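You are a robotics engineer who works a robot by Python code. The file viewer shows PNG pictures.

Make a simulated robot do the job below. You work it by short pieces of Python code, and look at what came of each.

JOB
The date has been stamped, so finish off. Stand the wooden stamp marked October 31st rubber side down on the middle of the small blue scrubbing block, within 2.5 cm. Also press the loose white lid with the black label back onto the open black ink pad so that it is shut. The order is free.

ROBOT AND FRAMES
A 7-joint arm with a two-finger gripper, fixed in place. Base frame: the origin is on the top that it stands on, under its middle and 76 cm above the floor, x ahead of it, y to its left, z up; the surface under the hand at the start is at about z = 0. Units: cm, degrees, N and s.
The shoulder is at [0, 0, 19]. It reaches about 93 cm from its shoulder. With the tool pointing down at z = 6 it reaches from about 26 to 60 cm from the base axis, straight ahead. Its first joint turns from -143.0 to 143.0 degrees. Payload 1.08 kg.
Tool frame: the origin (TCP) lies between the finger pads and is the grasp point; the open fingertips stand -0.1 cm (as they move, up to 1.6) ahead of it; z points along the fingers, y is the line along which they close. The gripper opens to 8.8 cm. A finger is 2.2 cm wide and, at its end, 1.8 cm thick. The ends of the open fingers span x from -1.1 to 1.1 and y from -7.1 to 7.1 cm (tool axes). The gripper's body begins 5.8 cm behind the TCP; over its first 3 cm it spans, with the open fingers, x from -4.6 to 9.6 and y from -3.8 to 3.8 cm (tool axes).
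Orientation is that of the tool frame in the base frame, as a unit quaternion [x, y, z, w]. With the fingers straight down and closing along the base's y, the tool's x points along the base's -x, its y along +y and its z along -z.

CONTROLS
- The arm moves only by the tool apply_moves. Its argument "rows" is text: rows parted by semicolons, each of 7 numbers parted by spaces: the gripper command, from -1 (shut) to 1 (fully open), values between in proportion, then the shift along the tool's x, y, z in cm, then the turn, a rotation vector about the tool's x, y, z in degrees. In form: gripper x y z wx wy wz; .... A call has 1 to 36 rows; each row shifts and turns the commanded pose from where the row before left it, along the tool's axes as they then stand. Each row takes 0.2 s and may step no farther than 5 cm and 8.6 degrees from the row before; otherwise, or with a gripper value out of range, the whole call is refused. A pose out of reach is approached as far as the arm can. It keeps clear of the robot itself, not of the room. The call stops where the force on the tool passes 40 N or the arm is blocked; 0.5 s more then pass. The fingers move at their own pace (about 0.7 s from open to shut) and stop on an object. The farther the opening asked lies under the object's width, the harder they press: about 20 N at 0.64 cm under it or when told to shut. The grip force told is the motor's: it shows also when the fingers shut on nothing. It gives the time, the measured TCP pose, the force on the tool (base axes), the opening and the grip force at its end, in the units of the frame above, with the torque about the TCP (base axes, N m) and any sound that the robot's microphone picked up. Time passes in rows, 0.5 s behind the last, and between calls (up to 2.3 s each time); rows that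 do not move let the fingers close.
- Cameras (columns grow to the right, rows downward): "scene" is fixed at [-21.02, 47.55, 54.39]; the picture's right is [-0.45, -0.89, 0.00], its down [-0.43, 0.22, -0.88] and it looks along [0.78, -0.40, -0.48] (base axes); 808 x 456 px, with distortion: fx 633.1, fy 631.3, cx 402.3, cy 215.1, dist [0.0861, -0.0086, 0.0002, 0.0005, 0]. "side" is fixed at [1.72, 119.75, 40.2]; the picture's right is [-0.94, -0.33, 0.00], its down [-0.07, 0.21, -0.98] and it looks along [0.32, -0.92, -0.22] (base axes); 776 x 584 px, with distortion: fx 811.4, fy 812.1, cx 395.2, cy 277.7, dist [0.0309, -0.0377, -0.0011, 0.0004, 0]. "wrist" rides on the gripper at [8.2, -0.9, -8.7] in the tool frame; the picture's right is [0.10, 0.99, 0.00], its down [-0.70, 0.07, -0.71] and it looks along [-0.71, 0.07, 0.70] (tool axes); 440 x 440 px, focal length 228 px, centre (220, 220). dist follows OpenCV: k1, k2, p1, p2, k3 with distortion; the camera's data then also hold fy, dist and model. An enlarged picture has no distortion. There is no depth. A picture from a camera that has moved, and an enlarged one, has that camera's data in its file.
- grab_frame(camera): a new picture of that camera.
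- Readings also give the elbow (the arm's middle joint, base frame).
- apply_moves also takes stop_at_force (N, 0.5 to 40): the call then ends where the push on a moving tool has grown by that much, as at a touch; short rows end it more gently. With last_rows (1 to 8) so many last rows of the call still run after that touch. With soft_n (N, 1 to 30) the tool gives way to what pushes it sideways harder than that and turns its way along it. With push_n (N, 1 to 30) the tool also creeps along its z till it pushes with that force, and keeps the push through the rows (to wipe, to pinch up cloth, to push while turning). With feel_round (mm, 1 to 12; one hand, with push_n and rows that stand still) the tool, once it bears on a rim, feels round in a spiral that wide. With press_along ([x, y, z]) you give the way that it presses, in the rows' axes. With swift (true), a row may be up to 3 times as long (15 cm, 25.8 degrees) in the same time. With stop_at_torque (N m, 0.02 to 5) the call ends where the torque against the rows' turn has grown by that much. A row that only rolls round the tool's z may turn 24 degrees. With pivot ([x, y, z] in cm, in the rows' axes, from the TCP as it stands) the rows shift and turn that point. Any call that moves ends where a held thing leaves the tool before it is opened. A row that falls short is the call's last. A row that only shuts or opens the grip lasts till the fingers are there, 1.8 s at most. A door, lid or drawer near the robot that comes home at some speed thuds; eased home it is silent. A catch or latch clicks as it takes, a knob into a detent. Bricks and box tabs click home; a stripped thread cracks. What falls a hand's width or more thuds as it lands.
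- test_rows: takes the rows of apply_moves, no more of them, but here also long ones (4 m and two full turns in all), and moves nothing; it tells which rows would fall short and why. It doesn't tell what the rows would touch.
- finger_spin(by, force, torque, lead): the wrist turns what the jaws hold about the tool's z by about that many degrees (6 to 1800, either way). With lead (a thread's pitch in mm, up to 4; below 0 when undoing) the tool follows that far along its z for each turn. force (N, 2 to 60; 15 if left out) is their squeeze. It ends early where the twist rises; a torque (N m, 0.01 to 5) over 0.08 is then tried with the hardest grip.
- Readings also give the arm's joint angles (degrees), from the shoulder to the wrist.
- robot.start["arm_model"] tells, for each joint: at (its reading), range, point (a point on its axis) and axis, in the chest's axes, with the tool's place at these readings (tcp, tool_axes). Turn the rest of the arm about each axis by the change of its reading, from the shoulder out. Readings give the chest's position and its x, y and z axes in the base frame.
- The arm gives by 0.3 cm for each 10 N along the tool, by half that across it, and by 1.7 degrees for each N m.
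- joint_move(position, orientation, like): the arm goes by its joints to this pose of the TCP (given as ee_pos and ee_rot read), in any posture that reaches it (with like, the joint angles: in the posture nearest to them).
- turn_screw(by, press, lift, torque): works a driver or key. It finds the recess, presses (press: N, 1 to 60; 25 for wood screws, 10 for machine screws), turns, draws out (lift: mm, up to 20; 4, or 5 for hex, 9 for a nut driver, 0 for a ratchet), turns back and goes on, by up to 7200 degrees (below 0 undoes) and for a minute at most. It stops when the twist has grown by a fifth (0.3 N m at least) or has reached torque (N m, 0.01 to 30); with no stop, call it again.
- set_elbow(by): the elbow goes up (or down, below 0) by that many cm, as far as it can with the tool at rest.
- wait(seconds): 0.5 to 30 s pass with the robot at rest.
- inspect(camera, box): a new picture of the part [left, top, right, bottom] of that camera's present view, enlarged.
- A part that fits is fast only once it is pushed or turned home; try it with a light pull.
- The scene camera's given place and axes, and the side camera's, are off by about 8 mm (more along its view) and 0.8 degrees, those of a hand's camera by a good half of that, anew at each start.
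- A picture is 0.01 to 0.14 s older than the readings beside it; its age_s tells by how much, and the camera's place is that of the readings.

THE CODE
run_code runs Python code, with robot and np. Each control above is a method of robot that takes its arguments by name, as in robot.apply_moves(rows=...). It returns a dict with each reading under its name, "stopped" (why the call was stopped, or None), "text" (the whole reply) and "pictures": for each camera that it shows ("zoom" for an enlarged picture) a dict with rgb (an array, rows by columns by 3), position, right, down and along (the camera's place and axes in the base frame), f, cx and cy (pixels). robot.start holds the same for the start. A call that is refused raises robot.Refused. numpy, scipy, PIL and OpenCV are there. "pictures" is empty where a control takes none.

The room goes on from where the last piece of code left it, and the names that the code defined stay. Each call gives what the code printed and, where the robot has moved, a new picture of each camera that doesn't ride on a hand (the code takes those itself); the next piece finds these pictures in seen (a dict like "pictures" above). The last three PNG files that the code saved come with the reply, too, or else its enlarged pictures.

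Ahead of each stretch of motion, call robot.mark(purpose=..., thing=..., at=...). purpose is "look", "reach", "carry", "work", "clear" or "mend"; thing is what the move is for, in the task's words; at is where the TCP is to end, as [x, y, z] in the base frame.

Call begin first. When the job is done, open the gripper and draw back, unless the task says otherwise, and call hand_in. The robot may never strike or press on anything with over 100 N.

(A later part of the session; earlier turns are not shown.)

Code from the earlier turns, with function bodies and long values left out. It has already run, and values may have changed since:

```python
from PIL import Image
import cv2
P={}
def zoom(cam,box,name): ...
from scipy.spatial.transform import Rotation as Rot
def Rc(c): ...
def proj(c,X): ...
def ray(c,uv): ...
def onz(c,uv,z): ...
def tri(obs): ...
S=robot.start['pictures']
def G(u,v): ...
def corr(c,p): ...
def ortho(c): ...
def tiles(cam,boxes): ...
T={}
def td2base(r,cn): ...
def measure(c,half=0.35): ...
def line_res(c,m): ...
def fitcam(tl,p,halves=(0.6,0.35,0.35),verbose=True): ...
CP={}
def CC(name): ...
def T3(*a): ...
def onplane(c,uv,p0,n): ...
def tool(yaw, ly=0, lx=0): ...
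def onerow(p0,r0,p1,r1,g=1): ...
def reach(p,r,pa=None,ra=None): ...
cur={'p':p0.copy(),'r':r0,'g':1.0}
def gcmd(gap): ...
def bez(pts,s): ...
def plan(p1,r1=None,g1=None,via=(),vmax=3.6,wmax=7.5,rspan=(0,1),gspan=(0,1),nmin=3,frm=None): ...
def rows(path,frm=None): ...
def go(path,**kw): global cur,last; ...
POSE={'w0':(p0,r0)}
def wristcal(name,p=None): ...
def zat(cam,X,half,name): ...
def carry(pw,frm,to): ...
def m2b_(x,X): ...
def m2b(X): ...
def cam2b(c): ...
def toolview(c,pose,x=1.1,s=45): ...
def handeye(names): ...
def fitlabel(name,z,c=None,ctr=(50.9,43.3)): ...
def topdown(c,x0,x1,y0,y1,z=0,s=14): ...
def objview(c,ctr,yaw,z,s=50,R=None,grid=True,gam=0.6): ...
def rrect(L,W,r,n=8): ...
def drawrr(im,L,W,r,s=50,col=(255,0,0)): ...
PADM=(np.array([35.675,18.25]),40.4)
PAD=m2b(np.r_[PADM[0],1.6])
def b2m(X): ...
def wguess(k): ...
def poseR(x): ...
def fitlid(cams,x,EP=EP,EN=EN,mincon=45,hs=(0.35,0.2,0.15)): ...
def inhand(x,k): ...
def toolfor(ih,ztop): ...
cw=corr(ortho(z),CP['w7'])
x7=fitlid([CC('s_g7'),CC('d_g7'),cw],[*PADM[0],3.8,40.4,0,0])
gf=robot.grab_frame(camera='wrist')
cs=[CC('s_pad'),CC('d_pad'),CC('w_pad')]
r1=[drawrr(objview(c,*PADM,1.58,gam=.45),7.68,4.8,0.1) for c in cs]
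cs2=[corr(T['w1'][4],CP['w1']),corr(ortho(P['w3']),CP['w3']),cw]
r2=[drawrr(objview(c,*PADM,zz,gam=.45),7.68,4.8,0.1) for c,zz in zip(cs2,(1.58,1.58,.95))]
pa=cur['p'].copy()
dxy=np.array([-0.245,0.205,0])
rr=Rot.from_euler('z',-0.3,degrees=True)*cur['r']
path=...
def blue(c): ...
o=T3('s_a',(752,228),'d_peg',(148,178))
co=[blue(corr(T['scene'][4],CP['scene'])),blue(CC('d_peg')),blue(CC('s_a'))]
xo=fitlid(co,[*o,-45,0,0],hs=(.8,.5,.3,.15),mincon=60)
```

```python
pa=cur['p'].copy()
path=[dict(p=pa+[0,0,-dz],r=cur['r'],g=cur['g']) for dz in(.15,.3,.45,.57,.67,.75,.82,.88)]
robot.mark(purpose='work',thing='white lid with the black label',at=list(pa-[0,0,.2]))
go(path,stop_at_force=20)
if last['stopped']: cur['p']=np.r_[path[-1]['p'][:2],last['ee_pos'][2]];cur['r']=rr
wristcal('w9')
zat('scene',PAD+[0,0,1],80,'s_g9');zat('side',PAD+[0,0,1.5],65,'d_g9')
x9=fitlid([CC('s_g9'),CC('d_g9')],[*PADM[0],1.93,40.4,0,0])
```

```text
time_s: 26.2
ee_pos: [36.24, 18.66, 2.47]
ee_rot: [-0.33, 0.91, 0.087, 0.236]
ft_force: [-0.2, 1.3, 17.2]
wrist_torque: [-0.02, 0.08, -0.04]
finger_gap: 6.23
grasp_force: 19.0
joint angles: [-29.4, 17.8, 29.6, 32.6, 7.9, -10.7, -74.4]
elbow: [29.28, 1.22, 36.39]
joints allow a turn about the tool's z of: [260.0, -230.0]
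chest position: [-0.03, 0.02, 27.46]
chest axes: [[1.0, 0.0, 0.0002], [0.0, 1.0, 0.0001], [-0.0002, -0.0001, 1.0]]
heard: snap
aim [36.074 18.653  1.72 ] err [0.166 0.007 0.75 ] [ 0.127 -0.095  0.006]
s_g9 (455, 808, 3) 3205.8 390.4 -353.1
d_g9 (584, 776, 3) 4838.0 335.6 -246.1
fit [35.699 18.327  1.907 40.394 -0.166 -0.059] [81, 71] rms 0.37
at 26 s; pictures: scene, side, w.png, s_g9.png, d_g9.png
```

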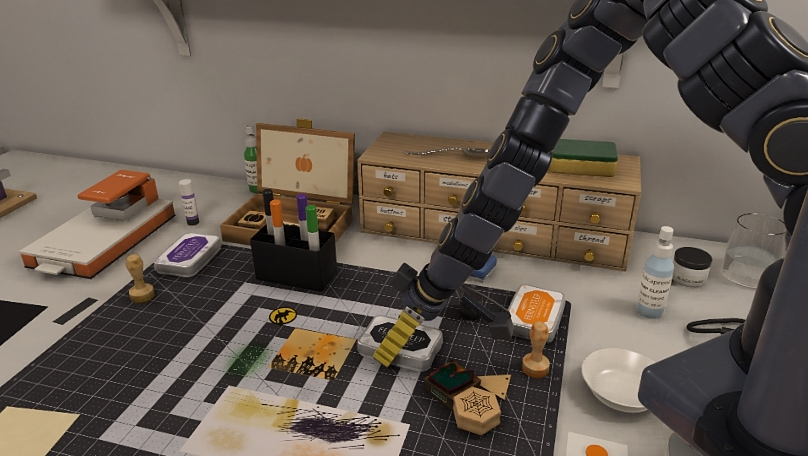

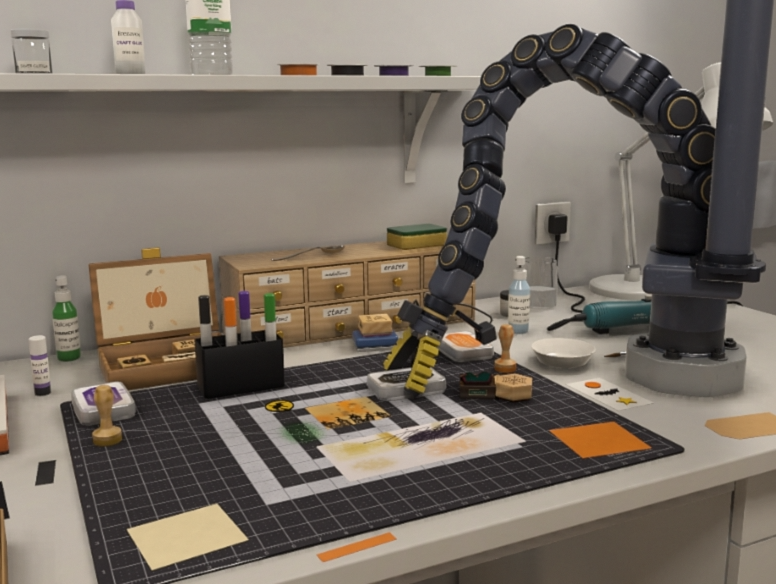

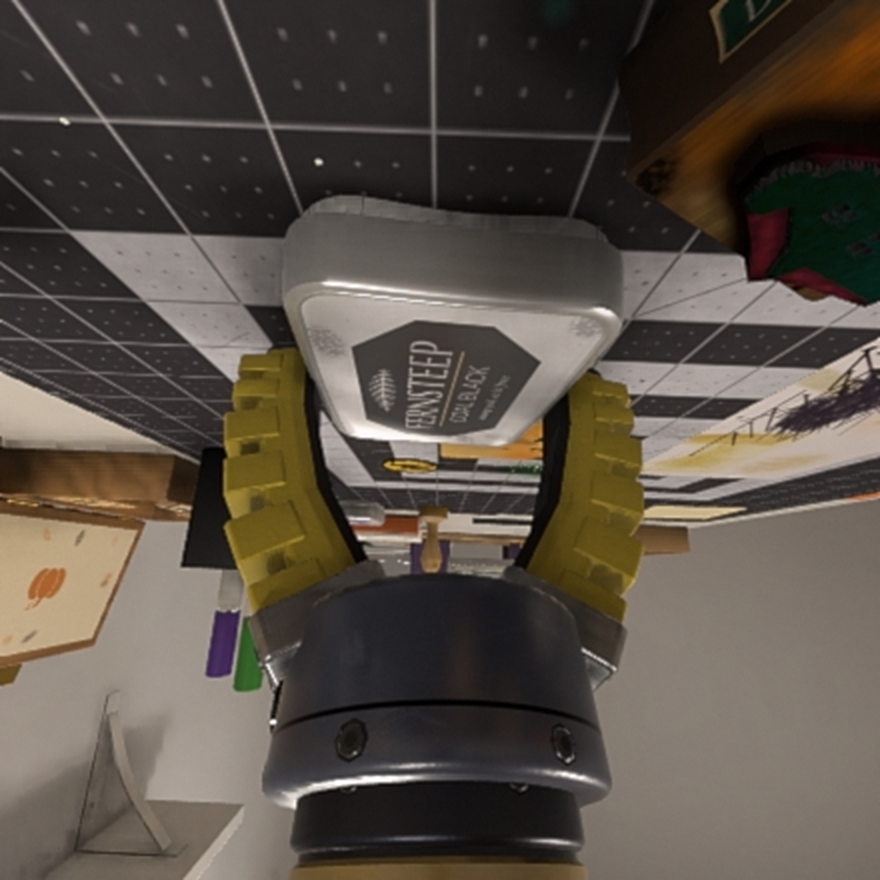

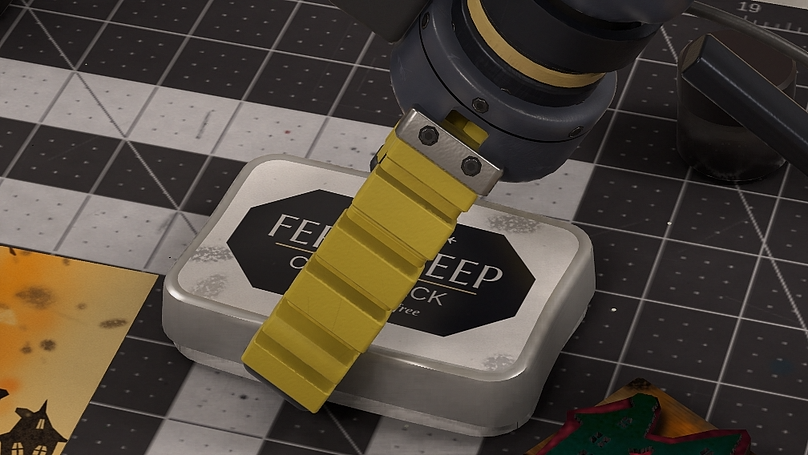

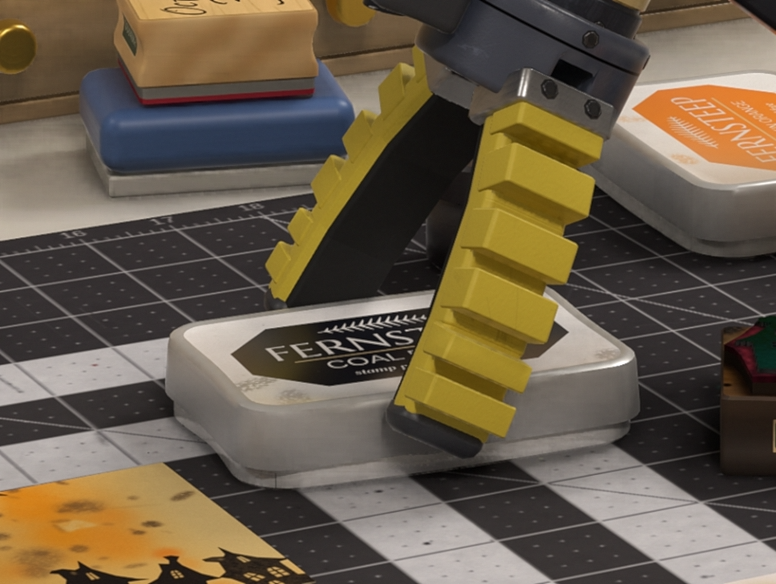

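```python
pa=cur['p'].copy()
path=[dict(p=np.r_[pa[:2],z],r=cur['r'],g=cur['g']) for z in(2.1,2.5,2.85,3.05)]
robot.mark(purpose='work',thing='white lid with the black label',at=list(path[-1]['p']))
go(path)
zat('scene',PAD+[0,0,1],80,'s_g10');zat('side',PAD+[0,0,1.5],65,'d_g10')
x10=fitlid([CC('s_g10'),CC('d_g10')],[*PADM[0],2.4,40.4,0,0])
```

```text
time_s: 27.2
ee_pos: [36.3, 18.7, 3.24]
ee_rot: [-0.331, 0.91, 0.088, 0.235]
ft_force: [0.4, -0.4, -0.3]
wrist_torque: [0.01, 0.0, 0.0]
finger_gap: 5.67
grasp_force: 19.7
joint angles: [-28.5, 17.3, 28.5, 32.9, 9.5, -10.6, -74.0]
elbow: [29.54, 1.67, 37.72]
joints allow a turn about the tool's z of: [260.0, -230.0]
chest position: [-0.03, 0.02, 27.46]
chest axes: [[1.0, 0.0, 0.0], [0.0, 1.0, 0.0], [0.0, 0.0, 1.0]]
aim [36.074 18.653  3.05 ] err [0.226 0.047 0.19 ] [0.167 0.038 0.147]
s_g10 (455, 808, 3) 3205.8 390.4 -353.1
d_g10 (584, 776, 3) 4838.0 335.6 -246.1
fit [35.723 18.356  2.577 40.223  0.154 -0.024] [82, 71] rms 0.37
at 27 s; pictures: scene, side, s_g10.png, d_g10.png
```

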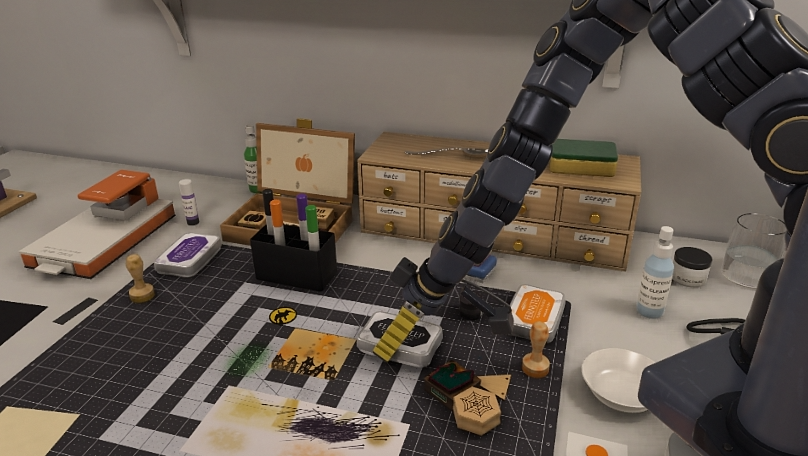

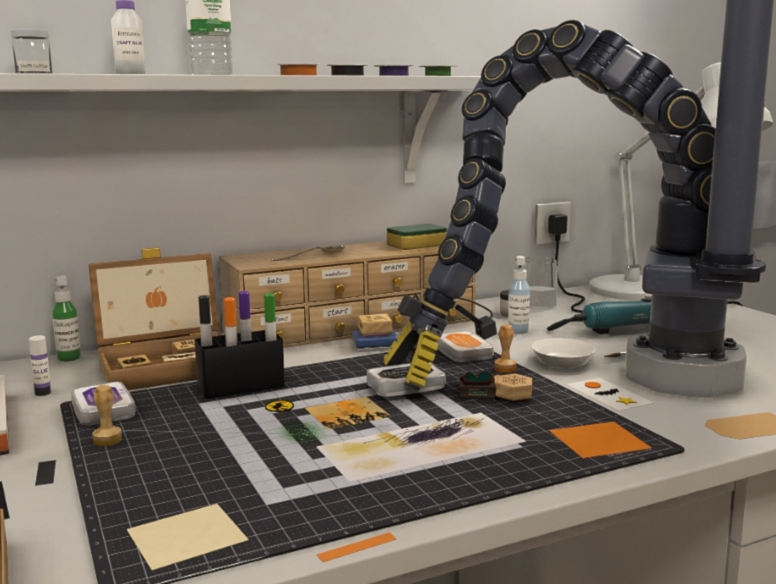

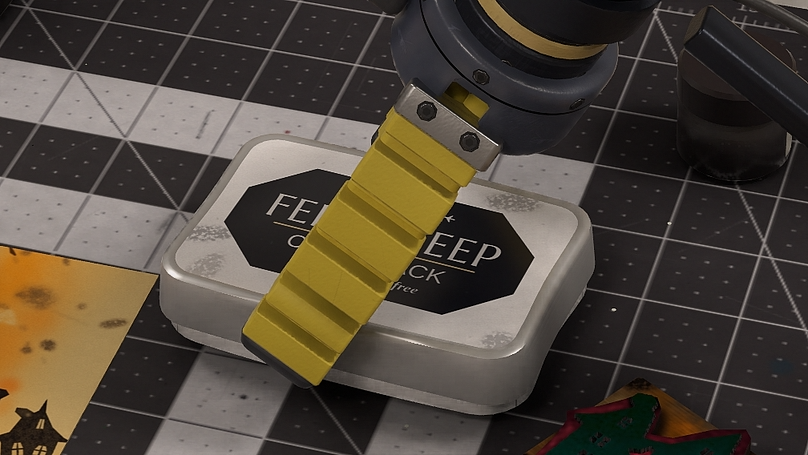

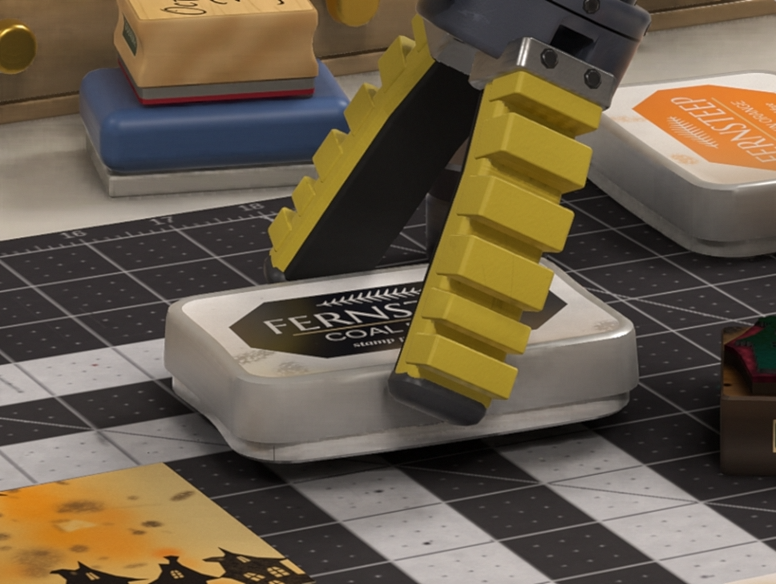

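```python
pa=cur['p'].copy()
path=[dict(p=pa-[0,0,dz],r=cur['r'],g=cur['g']) for dz in(.3,.56,.7)]
robot.mark(purpose='carry',thing='black ink pad',at=list(path[-1]['p']))
go(path)
END=cur['p']+[0.5,3,15]
a=[dict(p=cur['p'],r=cur['r'],g=1.0)]
b=plan(END,tool(40,-10),1.0,via=[cur['p']+[0,0,9]],rspan=(.2,1),vmax=3.8,frm=a[-1])
t=robot.test_rows(rows=rows(a+b))['text'];print(t)
if t.startswith('every'):
    robot.mark(purpose='clear',thing='black ink pad',at=list(END))
    go(a+b)
    zoom('scene',[335,225,535,380],'s_end');zoom('side',[335,305,475,410],'d_end')
    xe=fitlid([CC('s_end'),CC('d_end')],[*PADM[0],1.93,40.4,0,0])
```

```text
time_s: 28.0
ee_pos: [36.21, 18.54, 2.44]
ee_rot: [-0.33, 0.91, 0.086, 0.236]
ft_force: [-0.7, -0.2, -0.6]
wrist_torque: [-0.02, 0.0, 0.02]
finger_gap: 5.67
grasp_force: 19.7
joint angles: [-28.8, 17.7, 29.1, 32.8, 8.1, -10.7, -74.0]
elbow: [29.43, 1.34, 36.43]
joints allow a turn about the tool's z of: [260.0, -230.0]
chest position: [-0.03, 0.02, 27.46]
chest axes: [[1.0, 0.0, 0.0], [0.0, 1.0, 0.0], [0.0, 0.0, 1.0]]
aim [36.074 18.653  2.35 ] err [ 0.136 -0.113  0.09 ] [ 0.023 -0.132 -0.021]
every row is in reach
time_s: 30.7
ee_pos: [36.47, 21.66, 17.49]
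ee_rot: [-0.339, 0.937, 0.029, 0.08]
ft_force: [-0.1, -0.6, 0.0]
wrist_torque: [0.0, -0.04, -0.02]
finger_gap: 8.81
grasp_force: 0.1
joint angles: [-18.5, 10.2, -16.9, 26.3, 49.2, 13.1, -39.1]
elbow: [21.23, 17.69, 52.12]
joints allow a turn about the tool's z of: [220.0, -190.0]
chest position: [-0.03, 0.02, 27.46]
chest axes: [[1.0, 0.0, 0.0], [0.0, 1.0, 0.0], [0.0, 0.0, 1.0]]
aim [36.574 21.653 17.35 ] err [-0.104  0.007  0.14 ] [-0.148  0.186 -0.22 ]
s_end (455, 808, 3) 1865.6 308.3 -29.2
d_end (584, 776, 3) 4500.7 333.6 -150.3
fit [35.69  18.227  1.931 40.029 -0.014 -0.169] [120, 120] rms 0.26
at 31 s; pictures: scene, side, s_end.png, d_end.png
```

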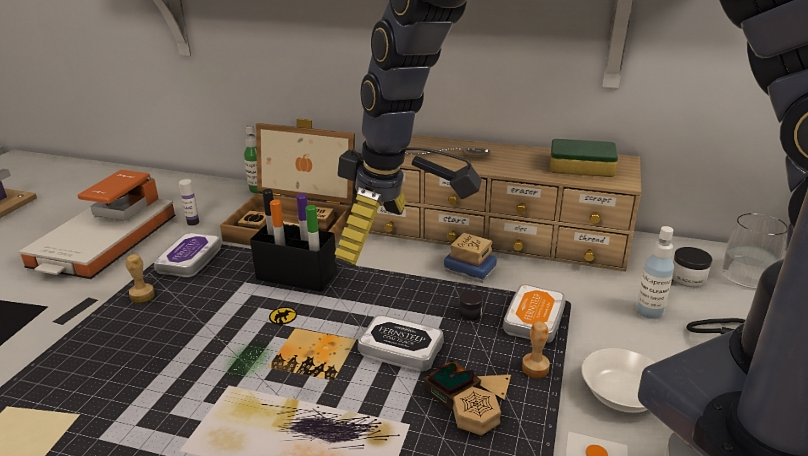

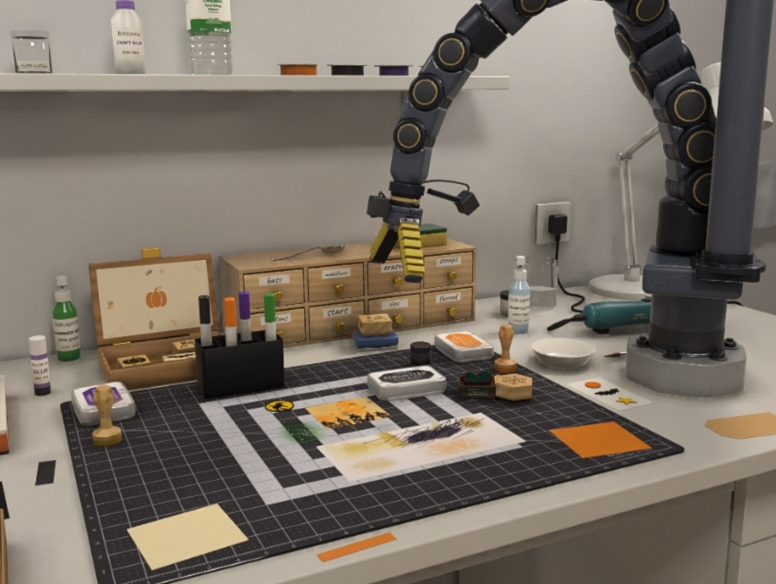

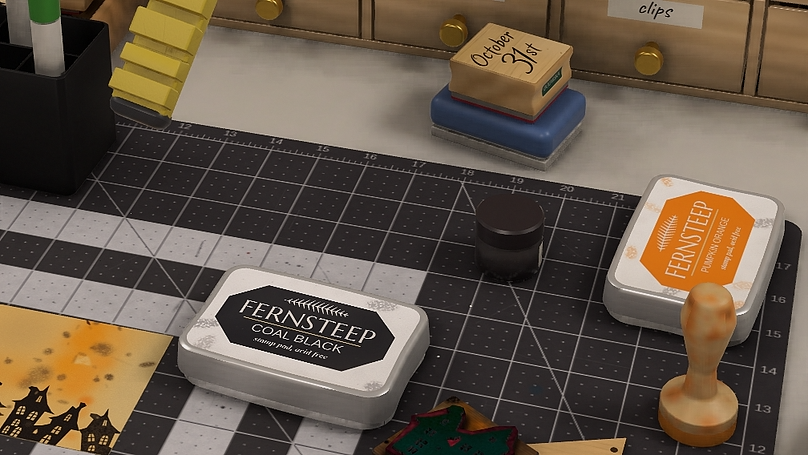

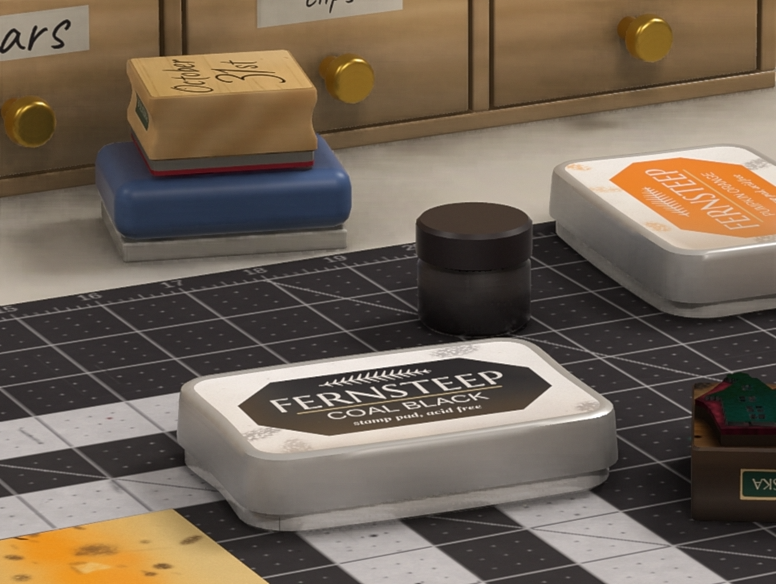

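```python
st=np.array([T3('s_end',a,'d_end',b) for a,b in [((490,22),(126,59)),((449,60),(145,99)),((536,86),(317,89)),((573,46),(287,50))]])
print(st.mean(0),'offset',np.linalg.norm(st.mean(0)[:2]-[47.0,0.37]));T3('s_end',(431,135),'d_end',(123,261));T3('s_end',(545,171),'d_end',(347,247))
ds=[]
for k in('scene','side'):
    d=np.abs(cv2.GaussianBlur(seen[k]['rgb'],(5,5),0).astype(int)-cv2.GaussianBlur(S[k]['rgb'],(5,5),0)).max(2)
    ds.append(np.clip(d*4,0,255).astype(np.uint8)[:,:776])
Image.fromarray(np.vstack(ds)).save('a.png')
```

```text
[50.276 -0.48   4.425] [0.023 0.023]
[48.135  3.362  4.394] [0.054 0.054]
[43.804  0.98   4.457] [0.02 0.02]
[46.1   -2.834  4.449] [0.012 0.012]
[47.079  0.257  4.431] offset 0.13768570466943844
[48.645  4.009 -0.264] [0.035 0.035]
[43.036  0.687 -0.27 ] [0.005 0.005]
at 31 s; pictures: a.png
```

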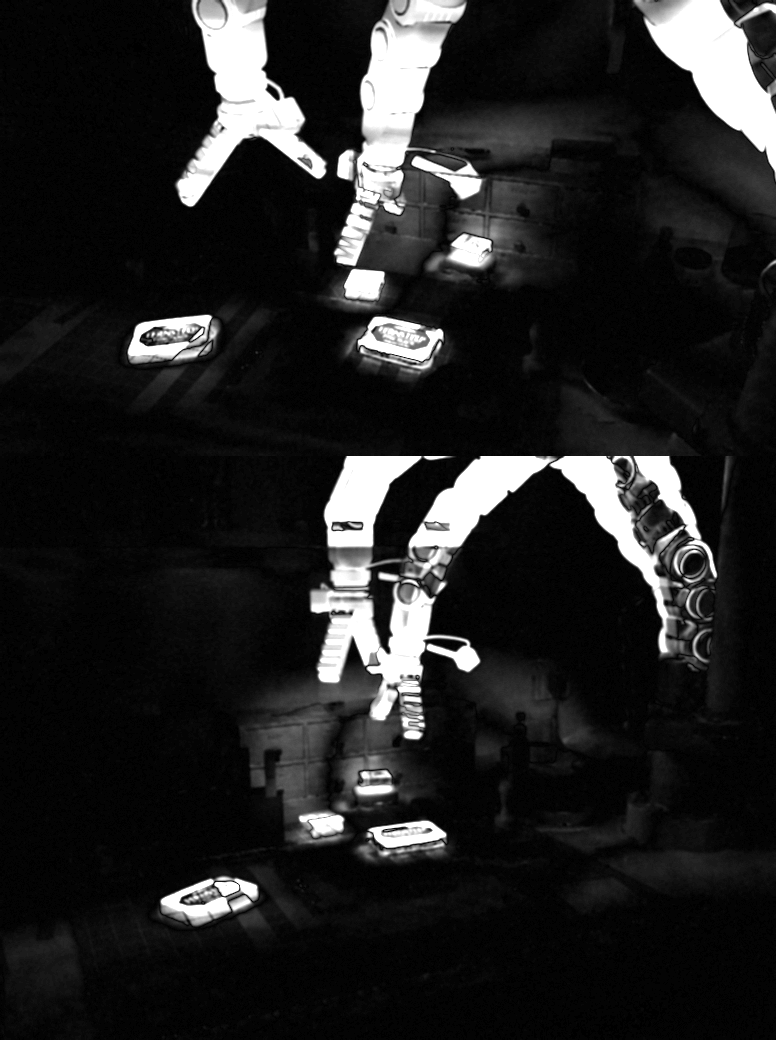

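Request:
hand_in()

```text
Handed in.
```

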